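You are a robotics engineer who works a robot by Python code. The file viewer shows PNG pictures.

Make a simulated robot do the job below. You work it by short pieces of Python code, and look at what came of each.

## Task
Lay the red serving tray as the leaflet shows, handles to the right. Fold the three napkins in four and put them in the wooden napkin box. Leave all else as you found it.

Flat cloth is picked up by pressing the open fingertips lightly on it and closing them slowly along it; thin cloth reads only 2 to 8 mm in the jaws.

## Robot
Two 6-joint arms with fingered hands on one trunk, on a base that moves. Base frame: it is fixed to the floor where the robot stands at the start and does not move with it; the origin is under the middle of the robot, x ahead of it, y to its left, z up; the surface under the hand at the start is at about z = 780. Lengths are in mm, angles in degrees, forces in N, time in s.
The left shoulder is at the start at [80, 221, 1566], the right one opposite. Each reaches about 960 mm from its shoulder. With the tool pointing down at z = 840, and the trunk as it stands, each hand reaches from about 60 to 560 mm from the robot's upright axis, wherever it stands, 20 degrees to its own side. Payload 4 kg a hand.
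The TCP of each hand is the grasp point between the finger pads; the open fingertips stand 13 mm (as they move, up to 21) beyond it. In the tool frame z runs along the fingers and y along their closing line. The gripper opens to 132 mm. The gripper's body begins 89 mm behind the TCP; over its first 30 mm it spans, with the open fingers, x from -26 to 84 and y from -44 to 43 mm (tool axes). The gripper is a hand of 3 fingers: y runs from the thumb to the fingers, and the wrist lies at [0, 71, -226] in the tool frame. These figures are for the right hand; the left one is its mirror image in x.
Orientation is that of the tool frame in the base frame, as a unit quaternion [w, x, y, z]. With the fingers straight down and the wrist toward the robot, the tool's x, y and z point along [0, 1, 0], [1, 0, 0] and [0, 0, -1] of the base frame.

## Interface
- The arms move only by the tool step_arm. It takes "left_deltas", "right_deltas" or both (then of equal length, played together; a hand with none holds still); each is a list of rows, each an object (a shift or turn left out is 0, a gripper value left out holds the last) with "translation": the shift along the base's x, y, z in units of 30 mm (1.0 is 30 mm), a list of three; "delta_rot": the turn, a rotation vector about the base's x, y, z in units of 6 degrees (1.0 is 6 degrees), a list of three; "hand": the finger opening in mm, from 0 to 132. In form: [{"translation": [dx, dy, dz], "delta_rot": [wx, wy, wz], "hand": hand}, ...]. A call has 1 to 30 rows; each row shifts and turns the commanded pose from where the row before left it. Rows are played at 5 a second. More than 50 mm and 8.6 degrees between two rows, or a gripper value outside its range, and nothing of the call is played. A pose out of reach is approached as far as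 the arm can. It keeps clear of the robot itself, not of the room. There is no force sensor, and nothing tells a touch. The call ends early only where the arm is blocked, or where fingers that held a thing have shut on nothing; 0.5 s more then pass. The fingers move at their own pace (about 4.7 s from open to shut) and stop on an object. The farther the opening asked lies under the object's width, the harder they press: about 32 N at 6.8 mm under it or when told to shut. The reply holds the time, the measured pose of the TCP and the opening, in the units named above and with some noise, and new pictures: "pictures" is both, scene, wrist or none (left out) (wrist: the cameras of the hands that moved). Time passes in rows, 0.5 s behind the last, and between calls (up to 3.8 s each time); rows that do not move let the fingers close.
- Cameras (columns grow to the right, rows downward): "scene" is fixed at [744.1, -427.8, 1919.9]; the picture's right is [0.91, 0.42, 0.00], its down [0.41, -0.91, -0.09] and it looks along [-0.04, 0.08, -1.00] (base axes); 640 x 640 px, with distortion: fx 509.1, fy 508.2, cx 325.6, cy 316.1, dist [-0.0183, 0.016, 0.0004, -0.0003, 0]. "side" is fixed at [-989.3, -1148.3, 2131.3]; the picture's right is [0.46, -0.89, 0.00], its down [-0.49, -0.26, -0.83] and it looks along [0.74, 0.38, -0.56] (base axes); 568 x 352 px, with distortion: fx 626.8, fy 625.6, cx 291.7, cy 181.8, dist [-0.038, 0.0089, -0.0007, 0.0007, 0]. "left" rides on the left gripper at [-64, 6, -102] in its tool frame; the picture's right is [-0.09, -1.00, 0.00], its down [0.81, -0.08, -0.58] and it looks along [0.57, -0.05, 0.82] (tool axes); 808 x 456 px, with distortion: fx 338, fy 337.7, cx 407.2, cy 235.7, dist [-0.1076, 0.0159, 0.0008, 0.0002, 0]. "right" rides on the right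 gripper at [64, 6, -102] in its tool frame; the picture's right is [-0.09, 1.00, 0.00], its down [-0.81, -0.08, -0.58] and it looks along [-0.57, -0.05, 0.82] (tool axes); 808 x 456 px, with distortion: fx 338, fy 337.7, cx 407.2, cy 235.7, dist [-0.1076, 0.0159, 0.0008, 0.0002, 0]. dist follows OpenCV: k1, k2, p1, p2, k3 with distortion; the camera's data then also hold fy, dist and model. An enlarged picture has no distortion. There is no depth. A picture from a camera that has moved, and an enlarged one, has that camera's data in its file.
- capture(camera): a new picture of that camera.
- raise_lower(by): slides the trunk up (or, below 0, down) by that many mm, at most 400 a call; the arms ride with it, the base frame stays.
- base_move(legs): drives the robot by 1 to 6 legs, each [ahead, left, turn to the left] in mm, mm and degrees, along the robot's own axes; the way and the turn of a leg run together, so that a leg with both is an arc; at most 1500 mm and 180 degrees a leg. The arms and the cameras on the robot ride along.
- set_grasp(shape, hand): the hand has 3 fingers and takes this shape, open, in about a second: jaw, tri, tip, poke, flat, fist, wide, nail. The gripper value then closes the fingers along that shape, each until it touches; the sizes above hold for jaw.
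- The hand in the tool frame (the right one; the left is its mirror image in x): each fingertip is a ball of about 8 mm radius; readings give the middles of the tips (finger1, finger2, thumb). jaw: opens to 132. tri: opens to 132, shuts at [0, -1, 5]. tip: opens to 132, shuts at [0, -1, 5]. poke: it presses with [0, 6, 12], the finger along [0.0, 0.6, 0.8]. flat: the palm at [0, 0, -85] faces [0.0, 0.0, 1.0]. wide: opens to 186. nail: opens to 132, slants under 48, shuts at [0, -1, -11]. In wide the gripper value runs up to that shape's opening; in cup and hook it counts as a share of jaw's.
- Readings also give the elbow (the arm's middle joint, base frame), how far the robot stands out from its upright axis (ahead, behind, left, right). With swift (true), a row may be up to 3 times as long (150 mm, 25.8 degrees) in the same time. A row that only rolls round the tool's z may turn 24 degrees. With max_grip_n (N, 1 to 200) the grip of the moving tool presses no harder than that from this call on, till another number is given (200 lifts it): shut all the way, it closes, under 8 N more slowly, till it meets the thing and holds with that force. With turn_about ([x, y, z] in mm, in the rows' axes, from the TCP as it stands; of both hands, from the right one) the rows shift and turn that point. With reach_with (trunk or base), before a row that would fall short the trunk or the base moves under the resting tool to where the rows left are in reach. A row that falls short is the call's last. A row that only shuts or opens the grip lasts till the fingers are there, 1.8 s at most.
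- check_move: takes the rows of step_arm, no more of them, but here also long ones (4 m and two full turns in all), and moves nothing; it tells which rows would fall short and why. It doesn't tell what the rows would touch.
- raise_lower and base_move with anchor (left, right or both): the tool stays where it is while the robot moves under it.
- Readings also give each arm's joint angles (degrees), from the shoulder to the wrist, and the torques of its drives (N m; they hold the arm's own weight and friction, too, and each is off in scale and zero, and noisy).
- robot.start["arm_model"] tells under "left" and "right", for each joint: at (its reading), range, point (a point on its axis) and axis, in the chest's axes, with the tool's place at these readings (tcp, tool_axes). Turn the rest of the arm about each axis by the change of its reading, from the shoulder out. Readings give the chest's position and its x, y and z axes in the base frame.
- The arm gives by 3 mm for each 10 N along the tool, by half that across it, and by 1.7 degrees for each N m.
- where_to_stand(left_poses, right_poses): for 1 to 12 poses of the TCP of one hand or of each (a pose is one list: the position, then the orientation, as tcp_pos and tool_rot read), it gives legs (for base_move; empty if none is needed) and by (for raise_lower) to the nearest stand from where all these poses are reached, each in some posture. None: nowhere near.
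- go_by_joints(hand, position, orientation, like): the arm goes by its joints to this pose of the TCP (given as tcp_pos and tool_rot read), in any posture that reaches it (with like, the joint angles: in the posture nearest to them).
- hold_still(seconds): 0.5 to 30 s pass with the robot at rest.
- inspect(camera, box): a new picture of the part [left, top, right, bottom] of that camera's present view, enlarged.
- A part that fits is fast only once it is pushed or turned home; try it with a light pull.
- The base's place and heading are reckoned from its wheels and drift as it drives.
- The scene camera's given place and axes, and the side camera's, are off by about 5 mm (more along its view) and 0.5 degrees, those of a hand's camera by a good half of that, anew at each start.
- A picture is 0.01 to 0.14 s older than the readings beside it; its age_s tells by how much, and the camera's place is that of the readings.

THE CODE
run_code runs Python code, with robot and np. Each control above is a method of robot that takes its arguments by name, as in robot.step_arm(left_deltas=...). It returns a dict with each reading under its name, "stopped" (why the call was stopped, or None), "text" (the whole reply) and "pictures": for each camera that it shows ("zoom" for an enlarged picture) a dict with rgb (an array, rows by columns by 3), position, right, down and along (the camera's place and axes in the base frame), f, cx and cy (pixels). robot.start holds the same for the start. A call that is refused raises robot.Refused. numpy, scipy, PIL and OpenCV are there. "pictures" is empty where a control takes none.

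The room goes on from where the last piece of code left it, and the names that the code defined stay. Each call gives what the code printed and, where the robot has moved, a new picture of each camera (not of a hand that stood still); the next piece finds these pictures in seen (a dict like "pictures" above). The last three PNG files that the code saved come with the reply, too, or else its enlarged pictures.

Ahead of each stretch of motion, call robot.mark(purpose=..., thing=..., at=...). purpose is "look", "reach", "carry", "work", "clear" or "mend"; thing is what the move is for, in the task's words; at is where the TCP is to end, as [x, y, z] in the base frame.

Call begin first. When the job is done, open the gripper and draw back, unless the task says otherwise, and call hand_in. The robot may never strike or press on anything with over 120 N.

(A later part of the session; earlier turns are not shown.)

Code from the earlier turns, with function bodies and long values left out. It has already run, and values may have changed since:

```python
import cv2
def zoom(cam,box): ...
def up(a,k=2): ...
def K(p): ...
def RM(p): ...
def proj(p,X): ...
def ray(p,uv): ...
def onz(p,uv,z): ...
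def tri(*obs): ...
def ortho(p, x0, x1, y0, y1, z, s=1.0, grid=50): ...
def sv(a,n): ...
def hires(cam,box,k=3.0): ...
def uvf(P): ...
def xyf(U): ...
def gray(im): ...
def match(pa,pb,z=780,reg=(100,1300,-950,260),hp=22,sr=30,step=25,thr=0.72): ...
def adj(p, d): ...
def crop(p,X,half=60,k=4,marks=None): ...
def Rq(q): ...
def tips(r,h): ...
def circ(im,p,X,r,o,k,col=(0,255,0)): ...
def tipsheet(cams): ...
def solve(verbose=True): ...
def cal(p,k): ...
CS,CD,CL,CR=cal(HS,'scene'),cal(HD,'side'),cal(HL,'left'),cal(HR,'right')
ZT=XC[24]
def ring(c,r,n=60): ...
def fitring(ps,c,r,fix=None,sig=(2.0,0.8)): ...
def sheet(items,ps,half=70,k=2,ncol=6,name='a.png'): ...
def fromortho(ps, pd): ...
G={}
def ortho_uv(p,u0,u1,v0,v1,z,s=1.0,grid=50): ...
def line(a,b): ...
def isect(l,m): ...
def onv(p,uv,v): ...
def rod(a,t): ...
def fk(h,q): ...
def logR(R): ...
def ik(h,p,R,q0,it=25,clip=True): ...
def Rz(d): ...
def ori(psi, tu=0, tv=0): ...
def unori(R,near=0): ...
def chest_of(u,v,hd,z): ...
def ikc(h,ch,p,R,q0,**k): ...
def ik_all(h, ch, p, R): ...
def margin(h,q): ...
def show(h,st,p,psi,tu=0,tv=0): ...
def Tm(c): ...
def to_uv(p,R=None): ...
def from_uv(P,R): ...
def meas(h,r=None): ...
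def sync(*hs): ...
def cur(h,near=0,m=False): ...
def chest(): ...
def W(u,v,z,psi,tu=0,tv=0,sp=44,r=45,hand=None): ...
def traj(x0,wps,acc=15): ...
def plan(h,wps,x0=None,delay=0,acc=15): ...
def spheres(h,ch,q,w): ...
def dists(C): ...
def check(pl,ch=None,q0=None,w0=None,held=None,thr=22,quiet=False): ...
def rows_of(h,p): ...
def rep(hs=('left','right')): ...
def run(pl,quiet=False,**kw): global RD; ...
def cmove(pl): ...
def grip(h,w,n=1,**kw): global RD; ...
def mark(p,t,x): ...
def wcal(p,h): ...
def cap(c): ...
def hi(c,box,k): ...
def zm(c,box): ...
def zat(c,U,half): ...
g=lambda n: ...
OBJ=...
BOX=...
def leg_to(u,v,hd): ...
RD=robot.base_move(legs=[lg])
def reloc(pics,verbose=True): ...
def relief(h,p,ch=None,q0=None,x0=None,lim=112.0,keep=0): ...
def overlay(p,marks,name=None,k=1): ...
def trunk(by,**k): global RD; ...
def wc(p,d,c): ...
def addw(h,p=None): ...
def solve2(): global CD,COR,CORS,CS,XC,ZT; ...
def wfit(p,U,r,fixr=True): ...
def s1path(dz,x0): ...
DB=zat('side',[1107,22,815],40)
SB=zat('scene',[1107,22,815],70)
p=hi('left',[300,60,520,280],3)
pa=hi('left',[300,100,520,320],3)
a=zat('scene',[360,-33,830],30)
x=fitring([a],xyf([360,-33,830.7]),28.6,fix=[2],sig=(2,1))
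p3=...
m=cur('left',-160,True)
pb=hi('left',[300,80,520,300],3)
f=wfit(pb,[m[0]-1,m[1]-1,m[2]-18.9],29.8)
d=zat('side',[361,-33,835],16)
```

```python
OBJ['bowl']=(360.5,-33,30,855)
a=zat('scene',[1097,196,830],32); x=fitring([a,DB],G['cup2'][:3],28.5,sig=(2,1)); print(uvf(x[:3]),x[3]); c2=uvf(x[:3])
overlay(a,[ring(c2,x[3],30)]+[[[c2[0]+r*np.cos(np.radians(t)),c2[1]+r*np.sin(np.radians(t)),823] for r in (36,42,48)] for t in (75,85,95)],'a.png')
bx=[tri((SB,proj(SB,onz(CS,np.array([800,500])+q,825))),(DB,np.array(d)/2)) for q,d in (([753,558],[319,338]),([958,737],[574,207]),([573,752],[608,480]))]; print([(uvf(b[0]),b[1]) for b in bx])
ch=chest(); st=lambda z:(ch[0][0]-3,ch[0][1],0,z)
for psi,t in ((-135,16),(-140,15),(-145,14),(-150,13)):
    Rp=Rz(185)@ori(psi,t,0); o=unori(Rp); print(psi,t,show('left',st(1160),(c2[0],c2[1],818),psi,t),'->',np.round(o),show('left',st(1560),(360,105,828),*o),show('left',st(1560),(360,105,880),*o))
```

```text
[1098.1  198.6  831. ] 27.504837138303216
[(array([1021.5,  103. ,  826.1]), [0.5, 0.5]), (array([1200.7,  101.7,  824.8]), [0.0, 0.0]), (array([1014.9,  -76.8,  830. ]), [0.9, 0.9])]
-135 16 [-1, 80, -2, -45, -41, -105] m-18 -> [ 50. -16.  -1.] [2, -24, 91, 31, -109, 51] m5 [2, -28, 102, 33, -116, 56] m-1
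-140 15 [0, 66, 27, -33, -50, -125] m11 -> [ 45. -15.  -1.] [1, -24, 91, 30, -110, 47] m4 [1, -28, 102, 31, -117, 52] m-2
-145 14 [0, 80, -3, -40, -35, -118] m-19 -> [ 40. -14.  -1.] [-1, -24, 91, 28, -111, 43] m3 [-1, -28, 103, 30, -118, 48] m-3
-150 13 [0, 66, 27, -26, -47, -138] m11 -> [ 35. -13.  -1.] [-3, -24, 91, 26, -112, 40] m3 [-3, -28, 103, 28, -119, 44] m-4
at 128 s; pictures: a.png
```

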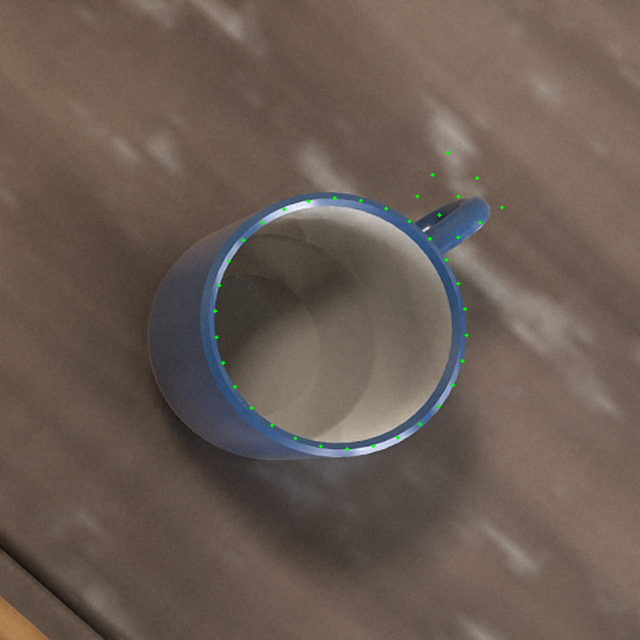

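```python
BOX['box']=(np.array([1109,13,804]),Rz(-1),np.array([91,90,23])); OBJ['cup2']=(1097.5,196.5,29,834); OBJ['cup2h']=(1106,237,8,828)
pl={'left':plan('left',[W(362,-33,900,-160,sp=20,r=20),W(600,30,975,-152,r=120,hand=84),W(1020,197,1030,-142,11,0)])}
qe=check(pl,thr=35); cmove(pl); ch=chest(); xe=pl['left'][-1][0]
qe=check({'right':[(cur('right',-170),None)]*3,'left':[(xe,None)]*3},(ch[0]+[0,0,-335],ch[1]),qe,thr=60)
p2={'left':plan('left',[W(1085,196.5,880,-142,16,0,r=30),W(1097.5,196.5,818,-142,16,0,sp=16)],x0=xe)}; check(p2,(ch[0]+[0,0,-335],ch[1]),qe,w0={'left':84},thr=40)
```

```text
left rows 22 ik err 0.0 margin 12 @2 [-86, -26, 119, -39, -103, -80] max step 11 end [-1, 45, 48, -30, -53, -130]
  near: {'l:bowl': (-8, 'tip', 0)} arms (238, 'wrist', 'upper', 4)
left every row is in reach
left fingertips at the last pose, as now bent (base frame): [[1006.0, -110.0, 1021.0], [1014.0, -132.0, 1024.0], [1057.0, -103.0, 1031.0]]
left rows 3 ik err 0.0 margin 24 @0 [-1, 65, 66, -24, -88, -148] max step 35 end [-1, 65, 66, -24, -88, -148]
right rows 3 ik err 0.0 margin 5 @0 [42, 51, 90, 31, -110, 149] max step 37 end [42, 51, 90, 31, -110, 149]
  near: {} arms (282, 'shoulder', 'shoulder', 2)
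left rows 11 ik err 0.0 margin 16 @10 [-1, 63, 32, -31, -50, -127] max step 7 end [-1, 63, 32, -31, -50, -127]
  near: {'l:cup2': (11, 'tip', 10), 'l:cup2h': (15, 'tip', 9), 'l:table': (10, 'tip', 10), 'l:box': (30, 'fing', 10)} arms (282, 'shoulder', 'shoulder', 10)
at 128 s; pictures: scene, side
```

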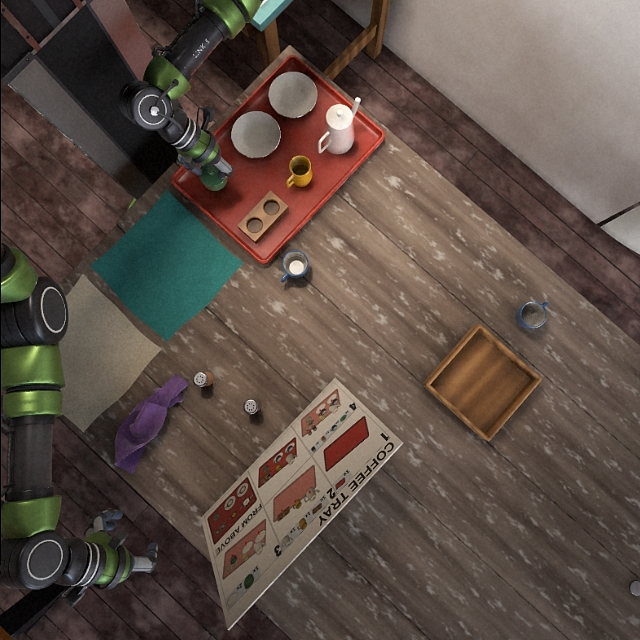

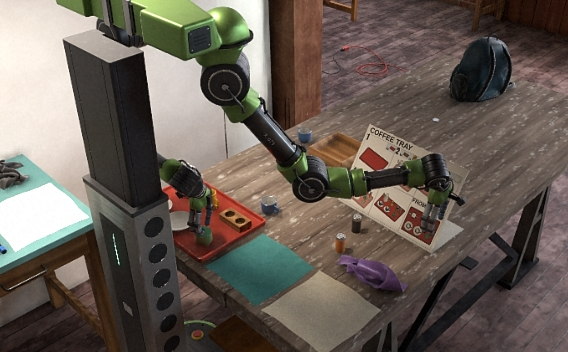

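```python
mark('reach','far blue cup',[1097.5,196.5,818]); run(pl); trunk(-335,anchor='both')
p2={'left':plan('left',[W(1082,196.5,900,-142,16,0,r=30),W(1090,196.5,862,-142,16,0,sp=18)])}; check(p2,thr=40); run(p2)
p=hi('left',[250,40,560,300],2.2); f=wfit(p,[1097.5,196.5,833.5],28.8); print(f); overlay(p,[ring([1097.5,196.5,833.5],28.8,40)],'a.png');
```

```text
left [1020.5  197.2 1030.3 -142.4   10.9   -0.2] off [ 0.5  0.2  0.3 -0.4 -0.1 -0.2] w 84.3 q [0, 44, 51, -29, -54, -131]
t 133.2 chest z 1495.7 stopped None
left [1020.5  196.8 1031.3 -142.4   11.    -0.1] off [0. 0. 0. 0. 0. 0.] w 84.3 q [0, 65, 69, -23, -89, -148]
right [ 775.3 -644.1  971.1 -172.2   -0.2   -0. ] off [0. 0. 0. 0. 0. 0.] w 70.1 q [42, 50, 92, 31, -110, 150]
t 138.6 chest z 1163.7 stopped None
left rows 9 ik err 0.0 margin 24 @0 [-1, 65, 67, -23, -87, -148] max step 6 end [-1, 61, 44, -28, -58, -133]
  near: {'l:cup2': (20, 'tip', 8), 'l:cup2h': (36, 'tip', 8)} arms (282, 'shoulder', 'shoulder', 8)
left [1089.9  196.9  862.1 -141.8   16.    -0.1] off [-0.1  0.4  0.1  0.2  0.  -0.1] w 84.3 q [0, 60, 46, -28, -60, -134]
t 141.8 chest z 1163.8 stopped None
[1096.8  196.8  833.5   25.8]
at 142 s; pictures: scene, left, side, a.png
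```

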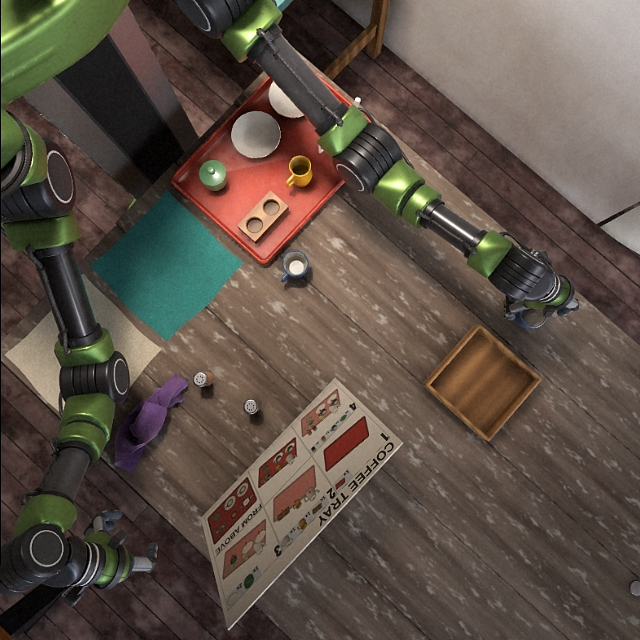

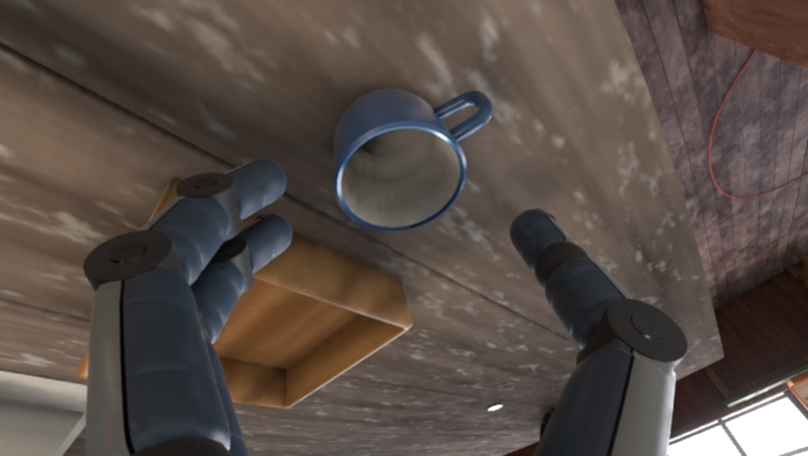

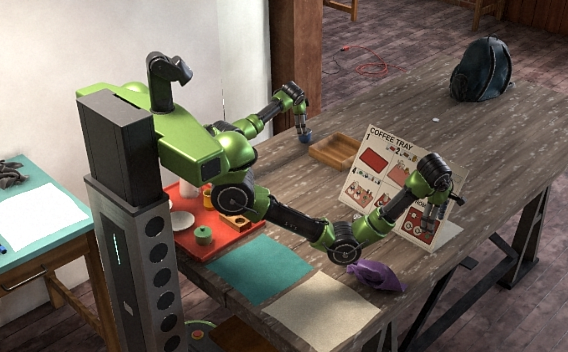

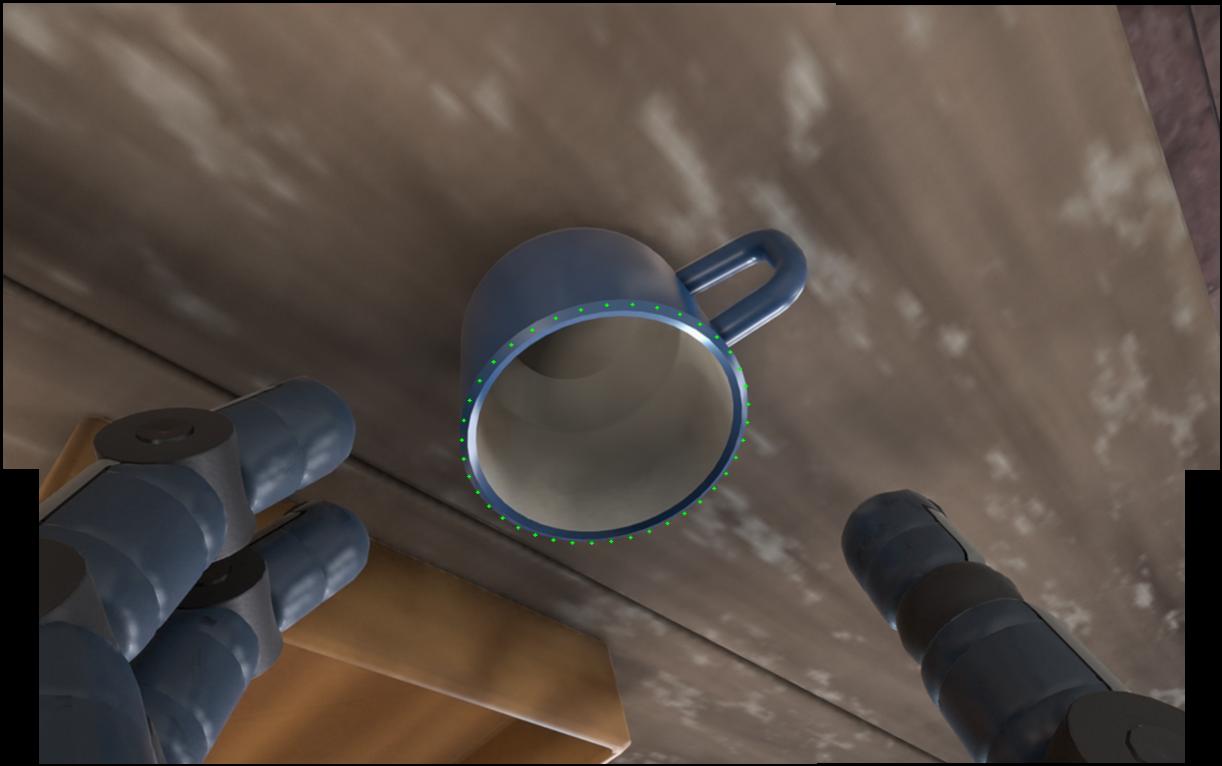

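```python
run({'left':plan('left',[W(1096.3,197.2,820,-142,16,0,sp=14,hand=74)])})
grip('left',0,max_grip_n=16); print(RD['left_fingertips']); GP=cur('left',-142,True)
pa=hi('left',[250,80,560,340],2.2); overlay(pa,[ring([1096.8,196.8,833.5],28.8,40),ring([1096.8,196.8,797],28.8,40)],'a.png')
d=zat('side',[1097,197,820],18); overlay(d,[ring([1096.8,196.8,833.5],28.8,40)],'b.png',1.5);
```

```text
left [1096.6  197.6  820.3 -141.8   15.9    0.1] off [ 0.3  0.4  0.3  0.2 -0.1  0.1] w 73.8 q [0, 61, 38, -30, -53, -129]
t 143.1 chest z 1163.8 stopped None
grip [50.2] None 144.8
[[-12.1, 33.8, 5.0], [12.1, 31.6, 5.2], [0.0, -33.1, 2.9]]
at 145 s; pictures: scene, left, side, a.png, b.png
```

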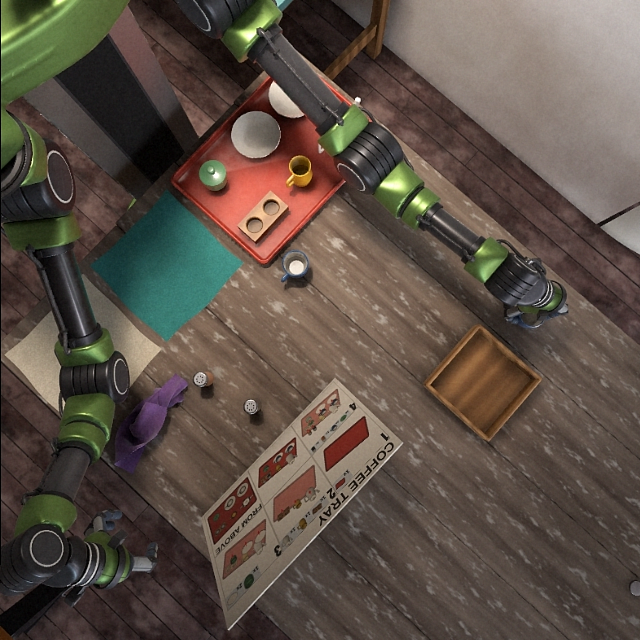

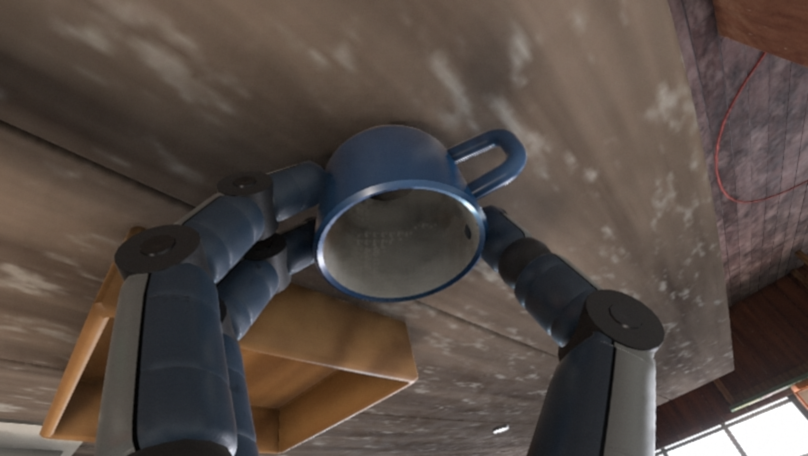

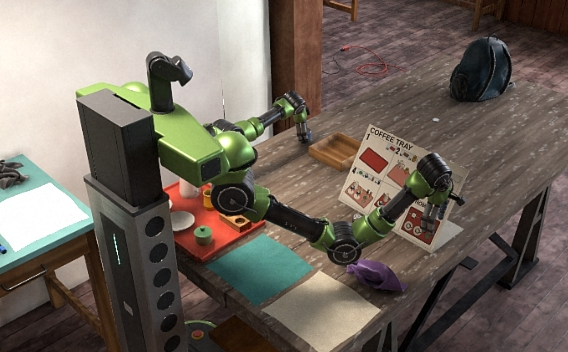

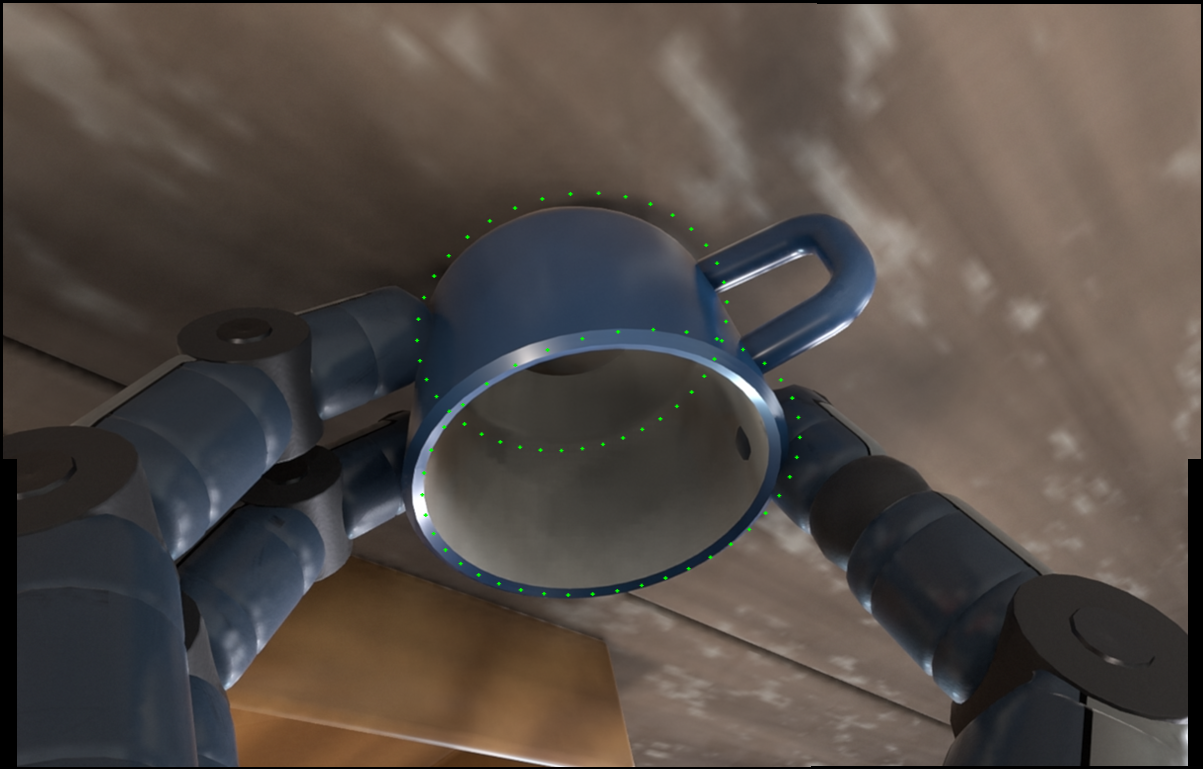

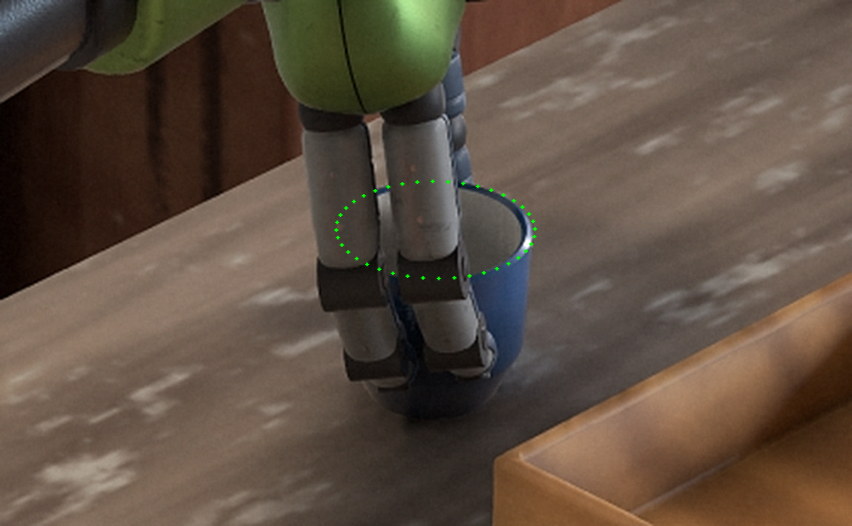

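```python
OBJ.pop('cup2'); OBJ.pop('cup2h')
pl={'left':plan('left',[W(1088,197,870,-142,16,0,sp=20,r=30),W(990,192,980,-142,16,0,sp=32)])}; qe=check(pl,thr=70)
ch=chest(); check({'right':[(cur('right',-170),None)]*3,'left':[(pl['left'][-1][0],None)]*3},(ch[0]+[0,0,400],ch[1]),qe)
mark('carry','far blue cup',[360,105,830]); run(pl); trunk(400,anchor='both')
pb=hi('left',[250,80,560,340],2.2); n=min(pa['rgb'].shape[0],pb['rgb'].shape[0]); sv(cv2.addWeighted(pa['rgb'],.5,pb['rgb'],.5,0),'a.png')
```

```text
left rows 10 ik err 0.0 margin 20 @0 [-1, 62, 36, -30, -53, -129] max step 8 end [-1, 52, 83, -24, -87, -147]
  near: {'l:pot': (49, 'elbow', 9), 'l:potk': (57, 'elbow', 9), 'l:poth': (54, 'elbow', 9), 'l:table': (23, 'tip', 0), 'l:box': (39, 'fing', 0)} arms (282, 'shoulder', 'shoulder', 9)
left rows 3 ik err 0.0 margin 24 @0 [-1, 38, 40, -43, -37, -111] max step 50 end [-1, 38, 40, -43, -37, -111]
right rows 3 ik err 0.0 margin 40 @0 [42, 30, 56, 33, -62, 121] max step 48 end [42, 30, 56, 33, -62, 121]
  near: {} arms (282, 'shoulder', 'shoulder', 2)
left [ 989.1  191.9  980.1 -141.8   16.    -0.1] off [-0.9 -0.1  0.1  0.2  0.  -0.1] w 49.9 q [-1, 52, 85, -24, -87, -147]
t 147.3 chest z 1163.8 stopped None
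left [ 989.8  192.3  979.6 -141.8   15.9    0.1] off [0. 0. 0. 0. 0. 0.] w 49.3 q [-1, 36, 43, -42, -38, -113]
right [ 774.7 -643.9  970.2 -172.2   -0.2   -0. ] off [0. 0. 0. 0. 0. 0.] w 70.1 q [42, 29, 58, 33, -63, 121]
t 153.6 chest z 1562.3 stopped None
at 154 s; pictures: scene, left, side, a.png
```

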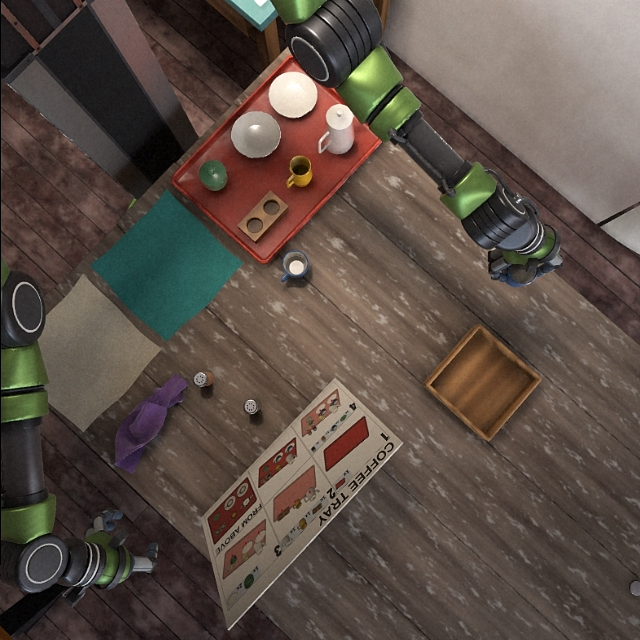

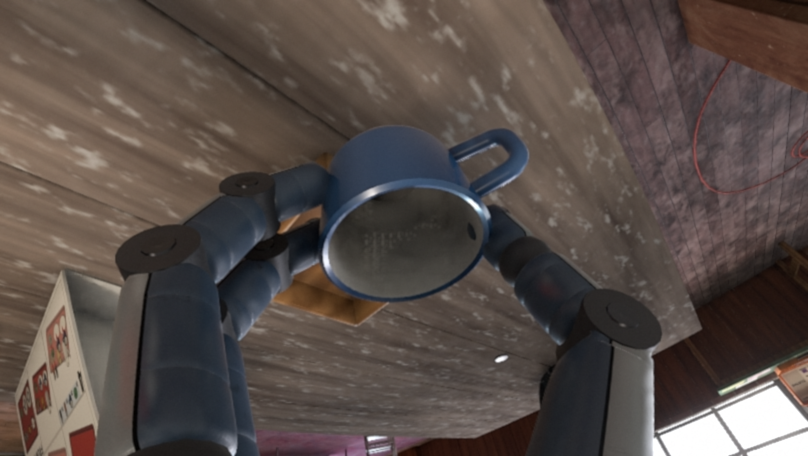

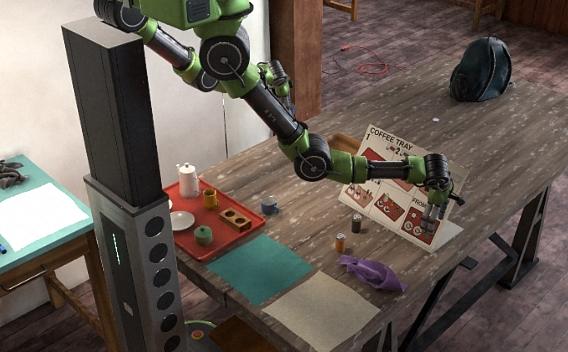

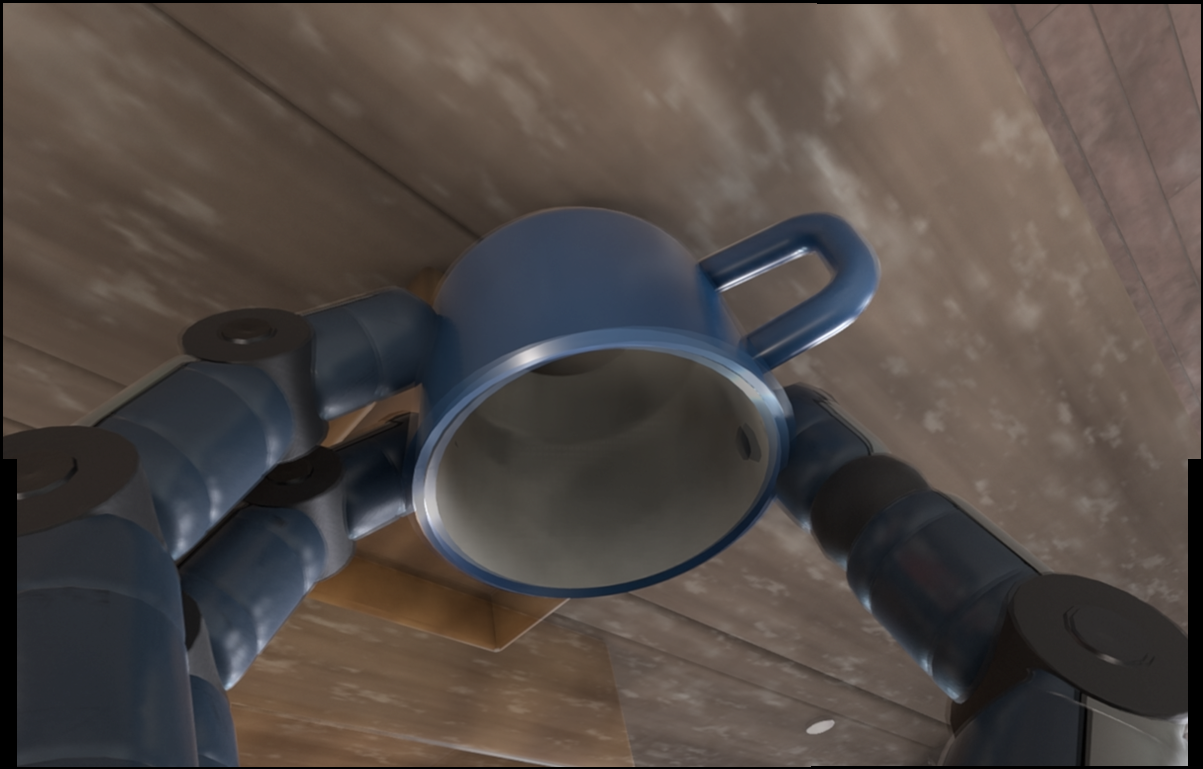

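```python
a=hi('scene',[220,60,330,170],4)
for n,U in (('t2',[360,105,804.5]),('t1',[360.5,235,804.5])):
    x=fitring([a],xyf(U),56.8,fix=[2],sig=(3,1)); G[n]=x; print(n,g(n),x[3])
overlay(a,[ring(g('t1'),56.8,40),ring(g('t2'),56.8,40)],'a.png')
Rg=ori(*GP[3:]); offg=np.array([1096.3,196.4,ZT])-GP[:3]
def cupw(u,v,zb,turn,**k):
    Rr=Rz(turn); o=unori(Rr@Rg,-142+turn); P=np.array([u,v,zb])-Rr@offg; return W(*P,*o,**k)
t2=g('t2')
wp=[cupw(850,150,895,45,r=90),cupw(760,110,860,100,r=90),cupw(690,90,865,160,r=70),cupw(520,80,885,191,r=50,sp=36),cupw(t2[0]+8,t2[1],862,191,r=35,sp=34),cupw(t2[0],t2[1],806,191,sp=14)]
pl={'left':relief('left',plan('left',wp),lim=113)}; check(pl,held={'left':[(-38,20),(-22,29)]},thr=30)
print([int(np.degrees(np.arccos((ori(*x[3:])@Rg.T)[2,2].clip(-1,1)))) for x,_ in pl['left']])
rw=rows_of('left',pl['left'])[0]; print(len(rw)); cmove(pl)
```

```text
t2 [361.4 105.9 804.5] 56.68333747226448
t1 [360.1 234.4 804.5] 56.771023124805225
left max lean 17.1
left rows 40 ik err 0.0 margin 2 @17 [-15, 22, 56, -20, -113, -12] max step 8 end [4, -25, 94, 31, -112, 49]
  near: {'l:jug': (20, 'held', 32), 'l:s2': (1, 'held', 39), 'l:table': (24, 'held', 39)} arms (282, 'shoulder', 'shoulder', 39)
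[0, 0, 0, 1, 1, 0, 0, 1, 1, 1, 1, 1, 1, 2, 4, 6, 10, 14, 18, 22, 24, 26, 27, 27, 26, 26, 26, 25, 24, 21, 19, 16, 14, 12, 10, 8, 6, 4, 2, 0]
40
left every row is in reach
left fingertips at the last pose, as now bent (base frame): [[585.0, -82.0, 917.0], [573.0, -61.0, 915.0], [520.0, -100.0, 914.0]]
at 154 s; pictures: scene, side, a.png
```

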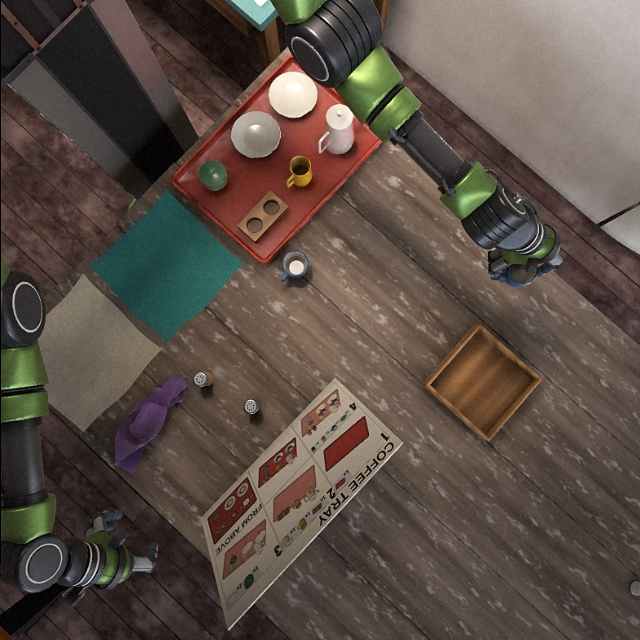

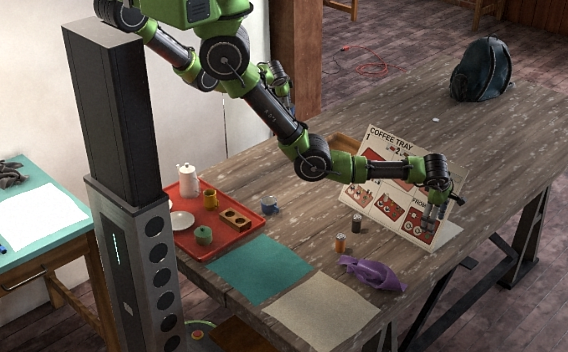

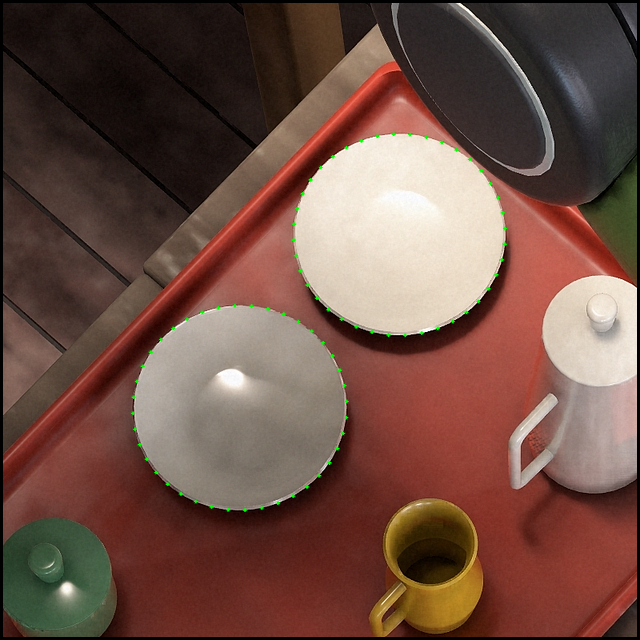

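```python
sub=pl['left'][1:20:2]+pl['left'][20:]; r=robot.check_move(left_deltas=rows_of('left',sub)[0]); print(r['text'][:300])
assert 'every row' in r['text']
run(pl)
m=cur('left',49,True); cc=m[:3]+ori(*m[3:])@Rg.T@offg; print('cup base',cc)
p=cap('left'); overlay(p,[ring(t2,56.8,40),ring(cc+[0,0,51.7],28.8,30)],'a.png',1.4)
d=zat('scene',[360,105,820],40); overlay(d,[ring(t2,56.8,40),ring(cc+[0,0,51.7],28.8,30)],'b.png')
d=zat('side',[360,105,820],22); overlay(d,[ring(t2,56.8,40),ring(cc+[0,0,51.7],28.8,30)],'c.png',1.5);
```

```text
every row is in reach
left fingertips at the last pose, as now bent (base frame): [[407.0, 2.0, 831.0], [393.0, 21.0, 835.0], [346.0, -24.0, 848.0]]
left [361.8 104.6 844.7  48.9 -15.8  -2.9] off [ 0.2 -0.3  0.3 -0.2 -0.2  0.2] w 49.3 q [4, -25, 94, 31, -112, 49]
t 163.4 chest z 1562.2 stopped None
cup base [361.6 105.7 806.3]
at 163 s; pictures: scene, left, side, a.png, b.png, c.png
```

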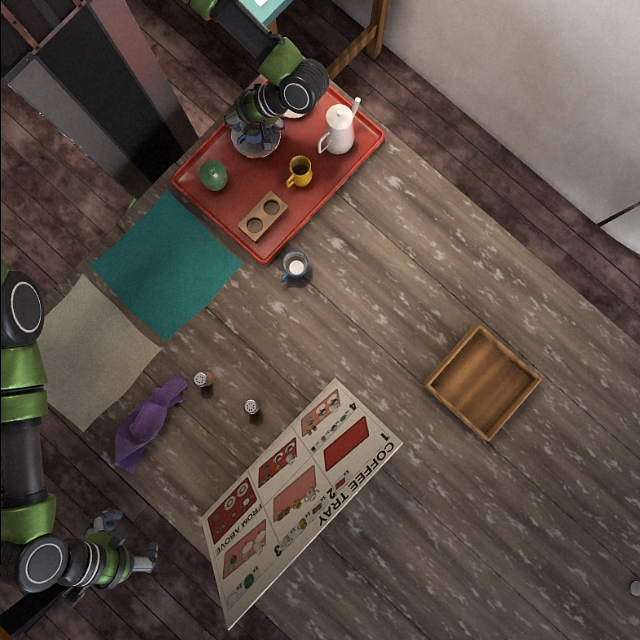

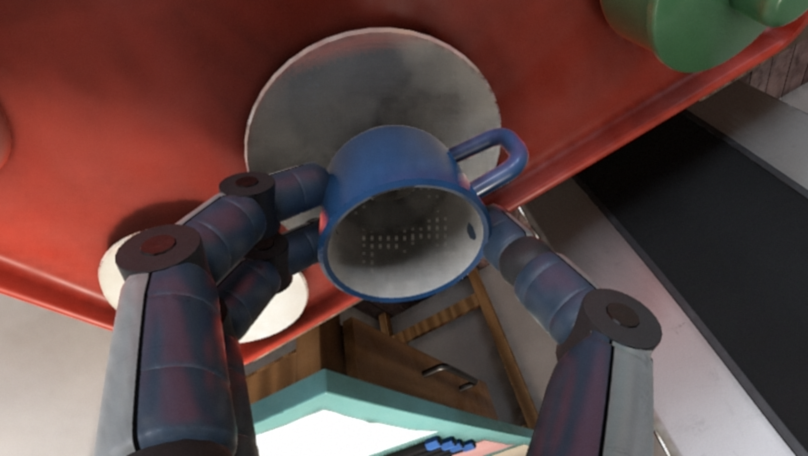

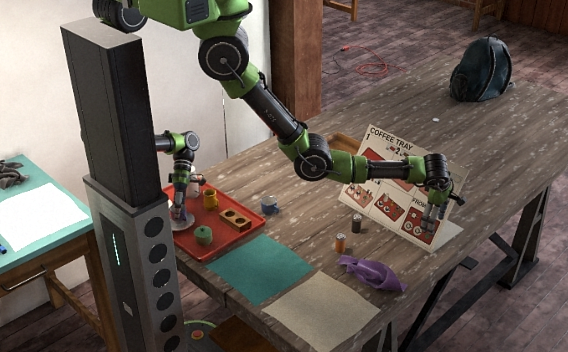

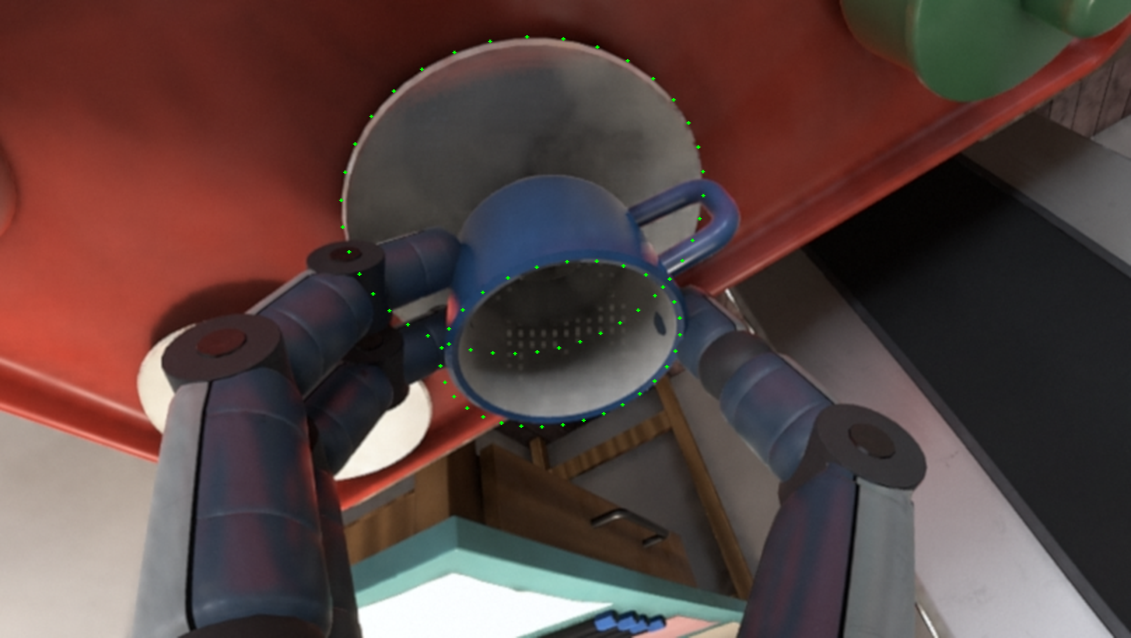

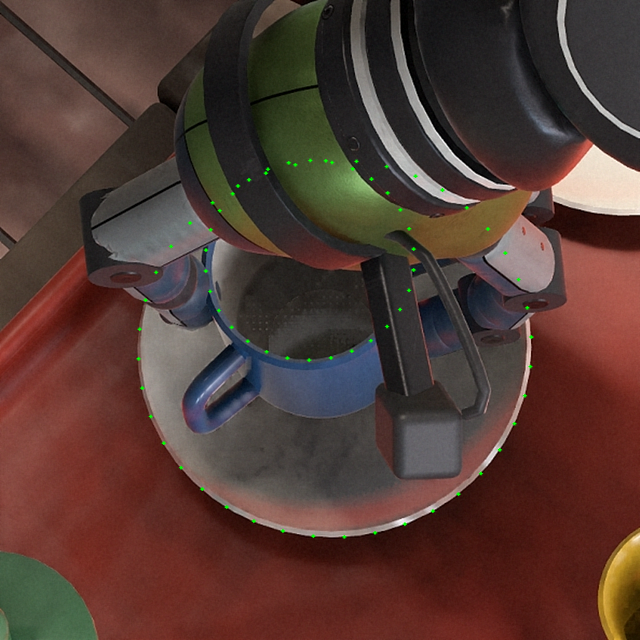

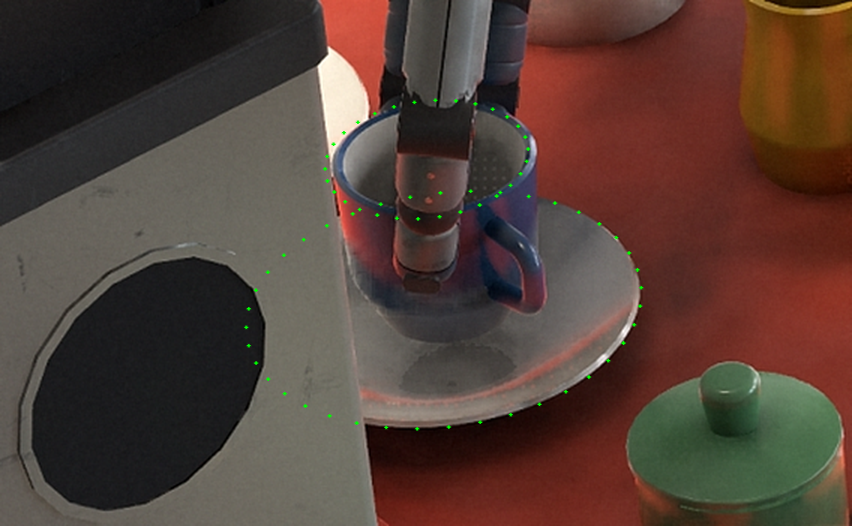

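```python
run({'left':plan('left',[cupw(t2[0]+.5,t2[1]+2,792.5,191,sp=6)])}); print(RD['left_joint torques'])
d=zat('side',[360,105,820],22); overlay(d,[],'c.png',1.5);
```

```text
left [361.8 105.9 830.8  49.1 -15.8  -2.9] off [-0.2 -1.  -0.1 -0.1 -0.1  0.2] w 49.3 q [4, -24, 90, 30, -111, 48]
t 164.3 chest z 1562.2 stopped None
[1.3, -1.8, -0.6, 5.78, 0.21, -0.64, -0.13]
at 164 s; pictures: scene, left, side, c.png
```

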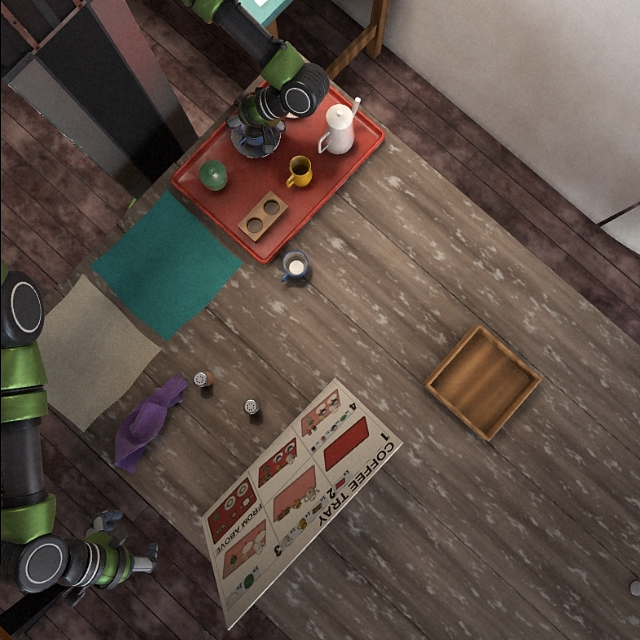

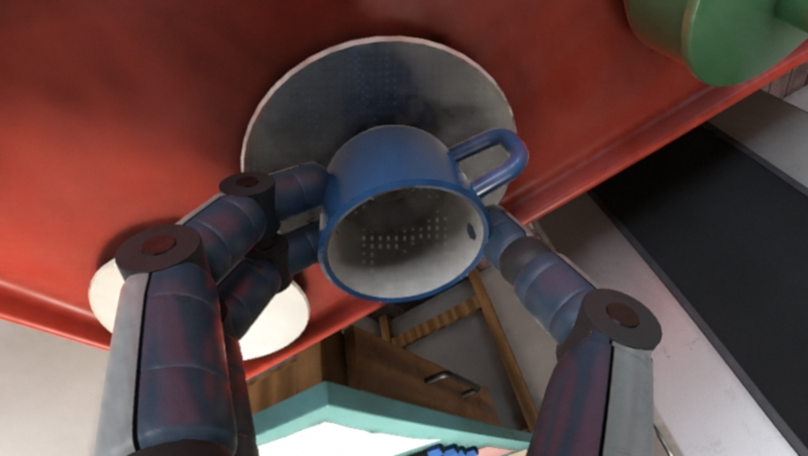

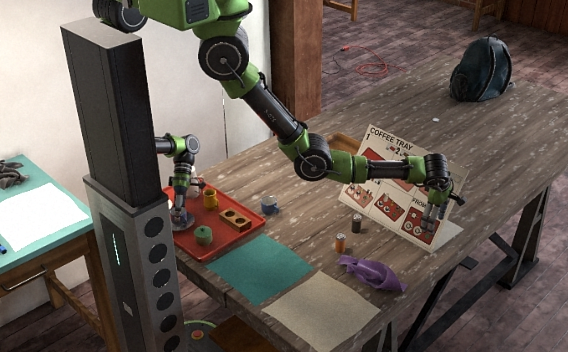

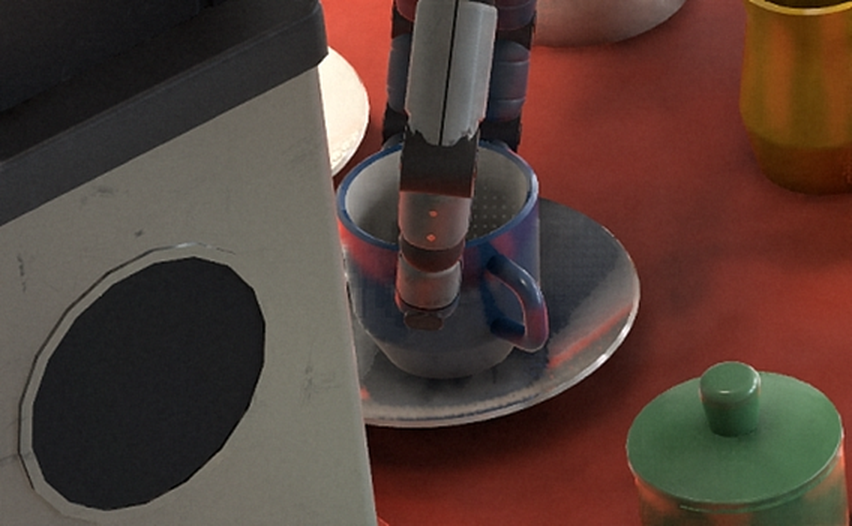

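```python
run({'left':plan('left',[cupw(t2[0]+.5,t2[1]+2,790.3,191,sp=6)])}); print(RD['left_joint torques'])
mark('clear','far blue cup',[362,106,890]); grip('left',76)
d=zat('side',[360,105,820],22); overlay(d,[],'c.png',1.5)
a=zat('scene',[636,-61,825],32); b=zat('side',[636,-61,825],18); x=fitring([a,b],xyf([636,-61.5,833.6]),28.6,sig=(1.5,1)); c1=uvf(x[:3]); print(c1,x[3])
overlay(a,[ring(c1,x[3],30)]+[[[c1[0]+r*np.cos(np.radians(t)),c1[1]+r*np.sin(np.radians(t)),823] for r in (36,42,48)] for t in (-100,-90,-80)],'a.png')
for psi in (-25,-35,-45): print(psi,show('left',st(1562),(c1[0],c1[1],820),psi),show('left',st(1562),(c1[0],c1[1],900),psi),'->',show('left',st(1562),(360,234,829),psi),show('left',st(1562),(360,234,890),psi))
```

```text
left [361.8 105.9 830.1  49.1 -15.7  -2.8] off [-0.2 -1.   1.4 -0.1 -0.1  0.3] w 49.6 q [4, -24, 90, 30, -110, 48]
t 164.8 chest z 1562.3 stopped None
[0.63, -1.46, -0.6, 4.73, 0.02, 0.01, -0.24]
grip [74.7] None 166.1
[635.5 -61.8 833.6] 28.96113062322109
-25 [-31, 26, 35, 4, -101, 6] m13 [-31, 17, 63, 5, -121, 7] m-5 -> [19, -31, 98, -27, -98, -40] m17 [19, -35, 111, -28, -106, -44] m9
-35 [-33, 26, 35, -1, -101, -2] m13 [-33, 18, 63, -2, -121, -3] m-5 -> [15, -32, 99, -30, -94, -45] m20 [15, -36, 112, -31, -102, -50] m12
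-45 [-34, 26, 36, -7, -101, -10] m13 [-34, 17, 64, -8, -120, -12] m-5 -> [12, -33, 99, -33, -91, -50] m24 [12, -37, 112, -33, -98, -55] m16
at 166 s; pictures: scene, left, side, c.png, a.png
```

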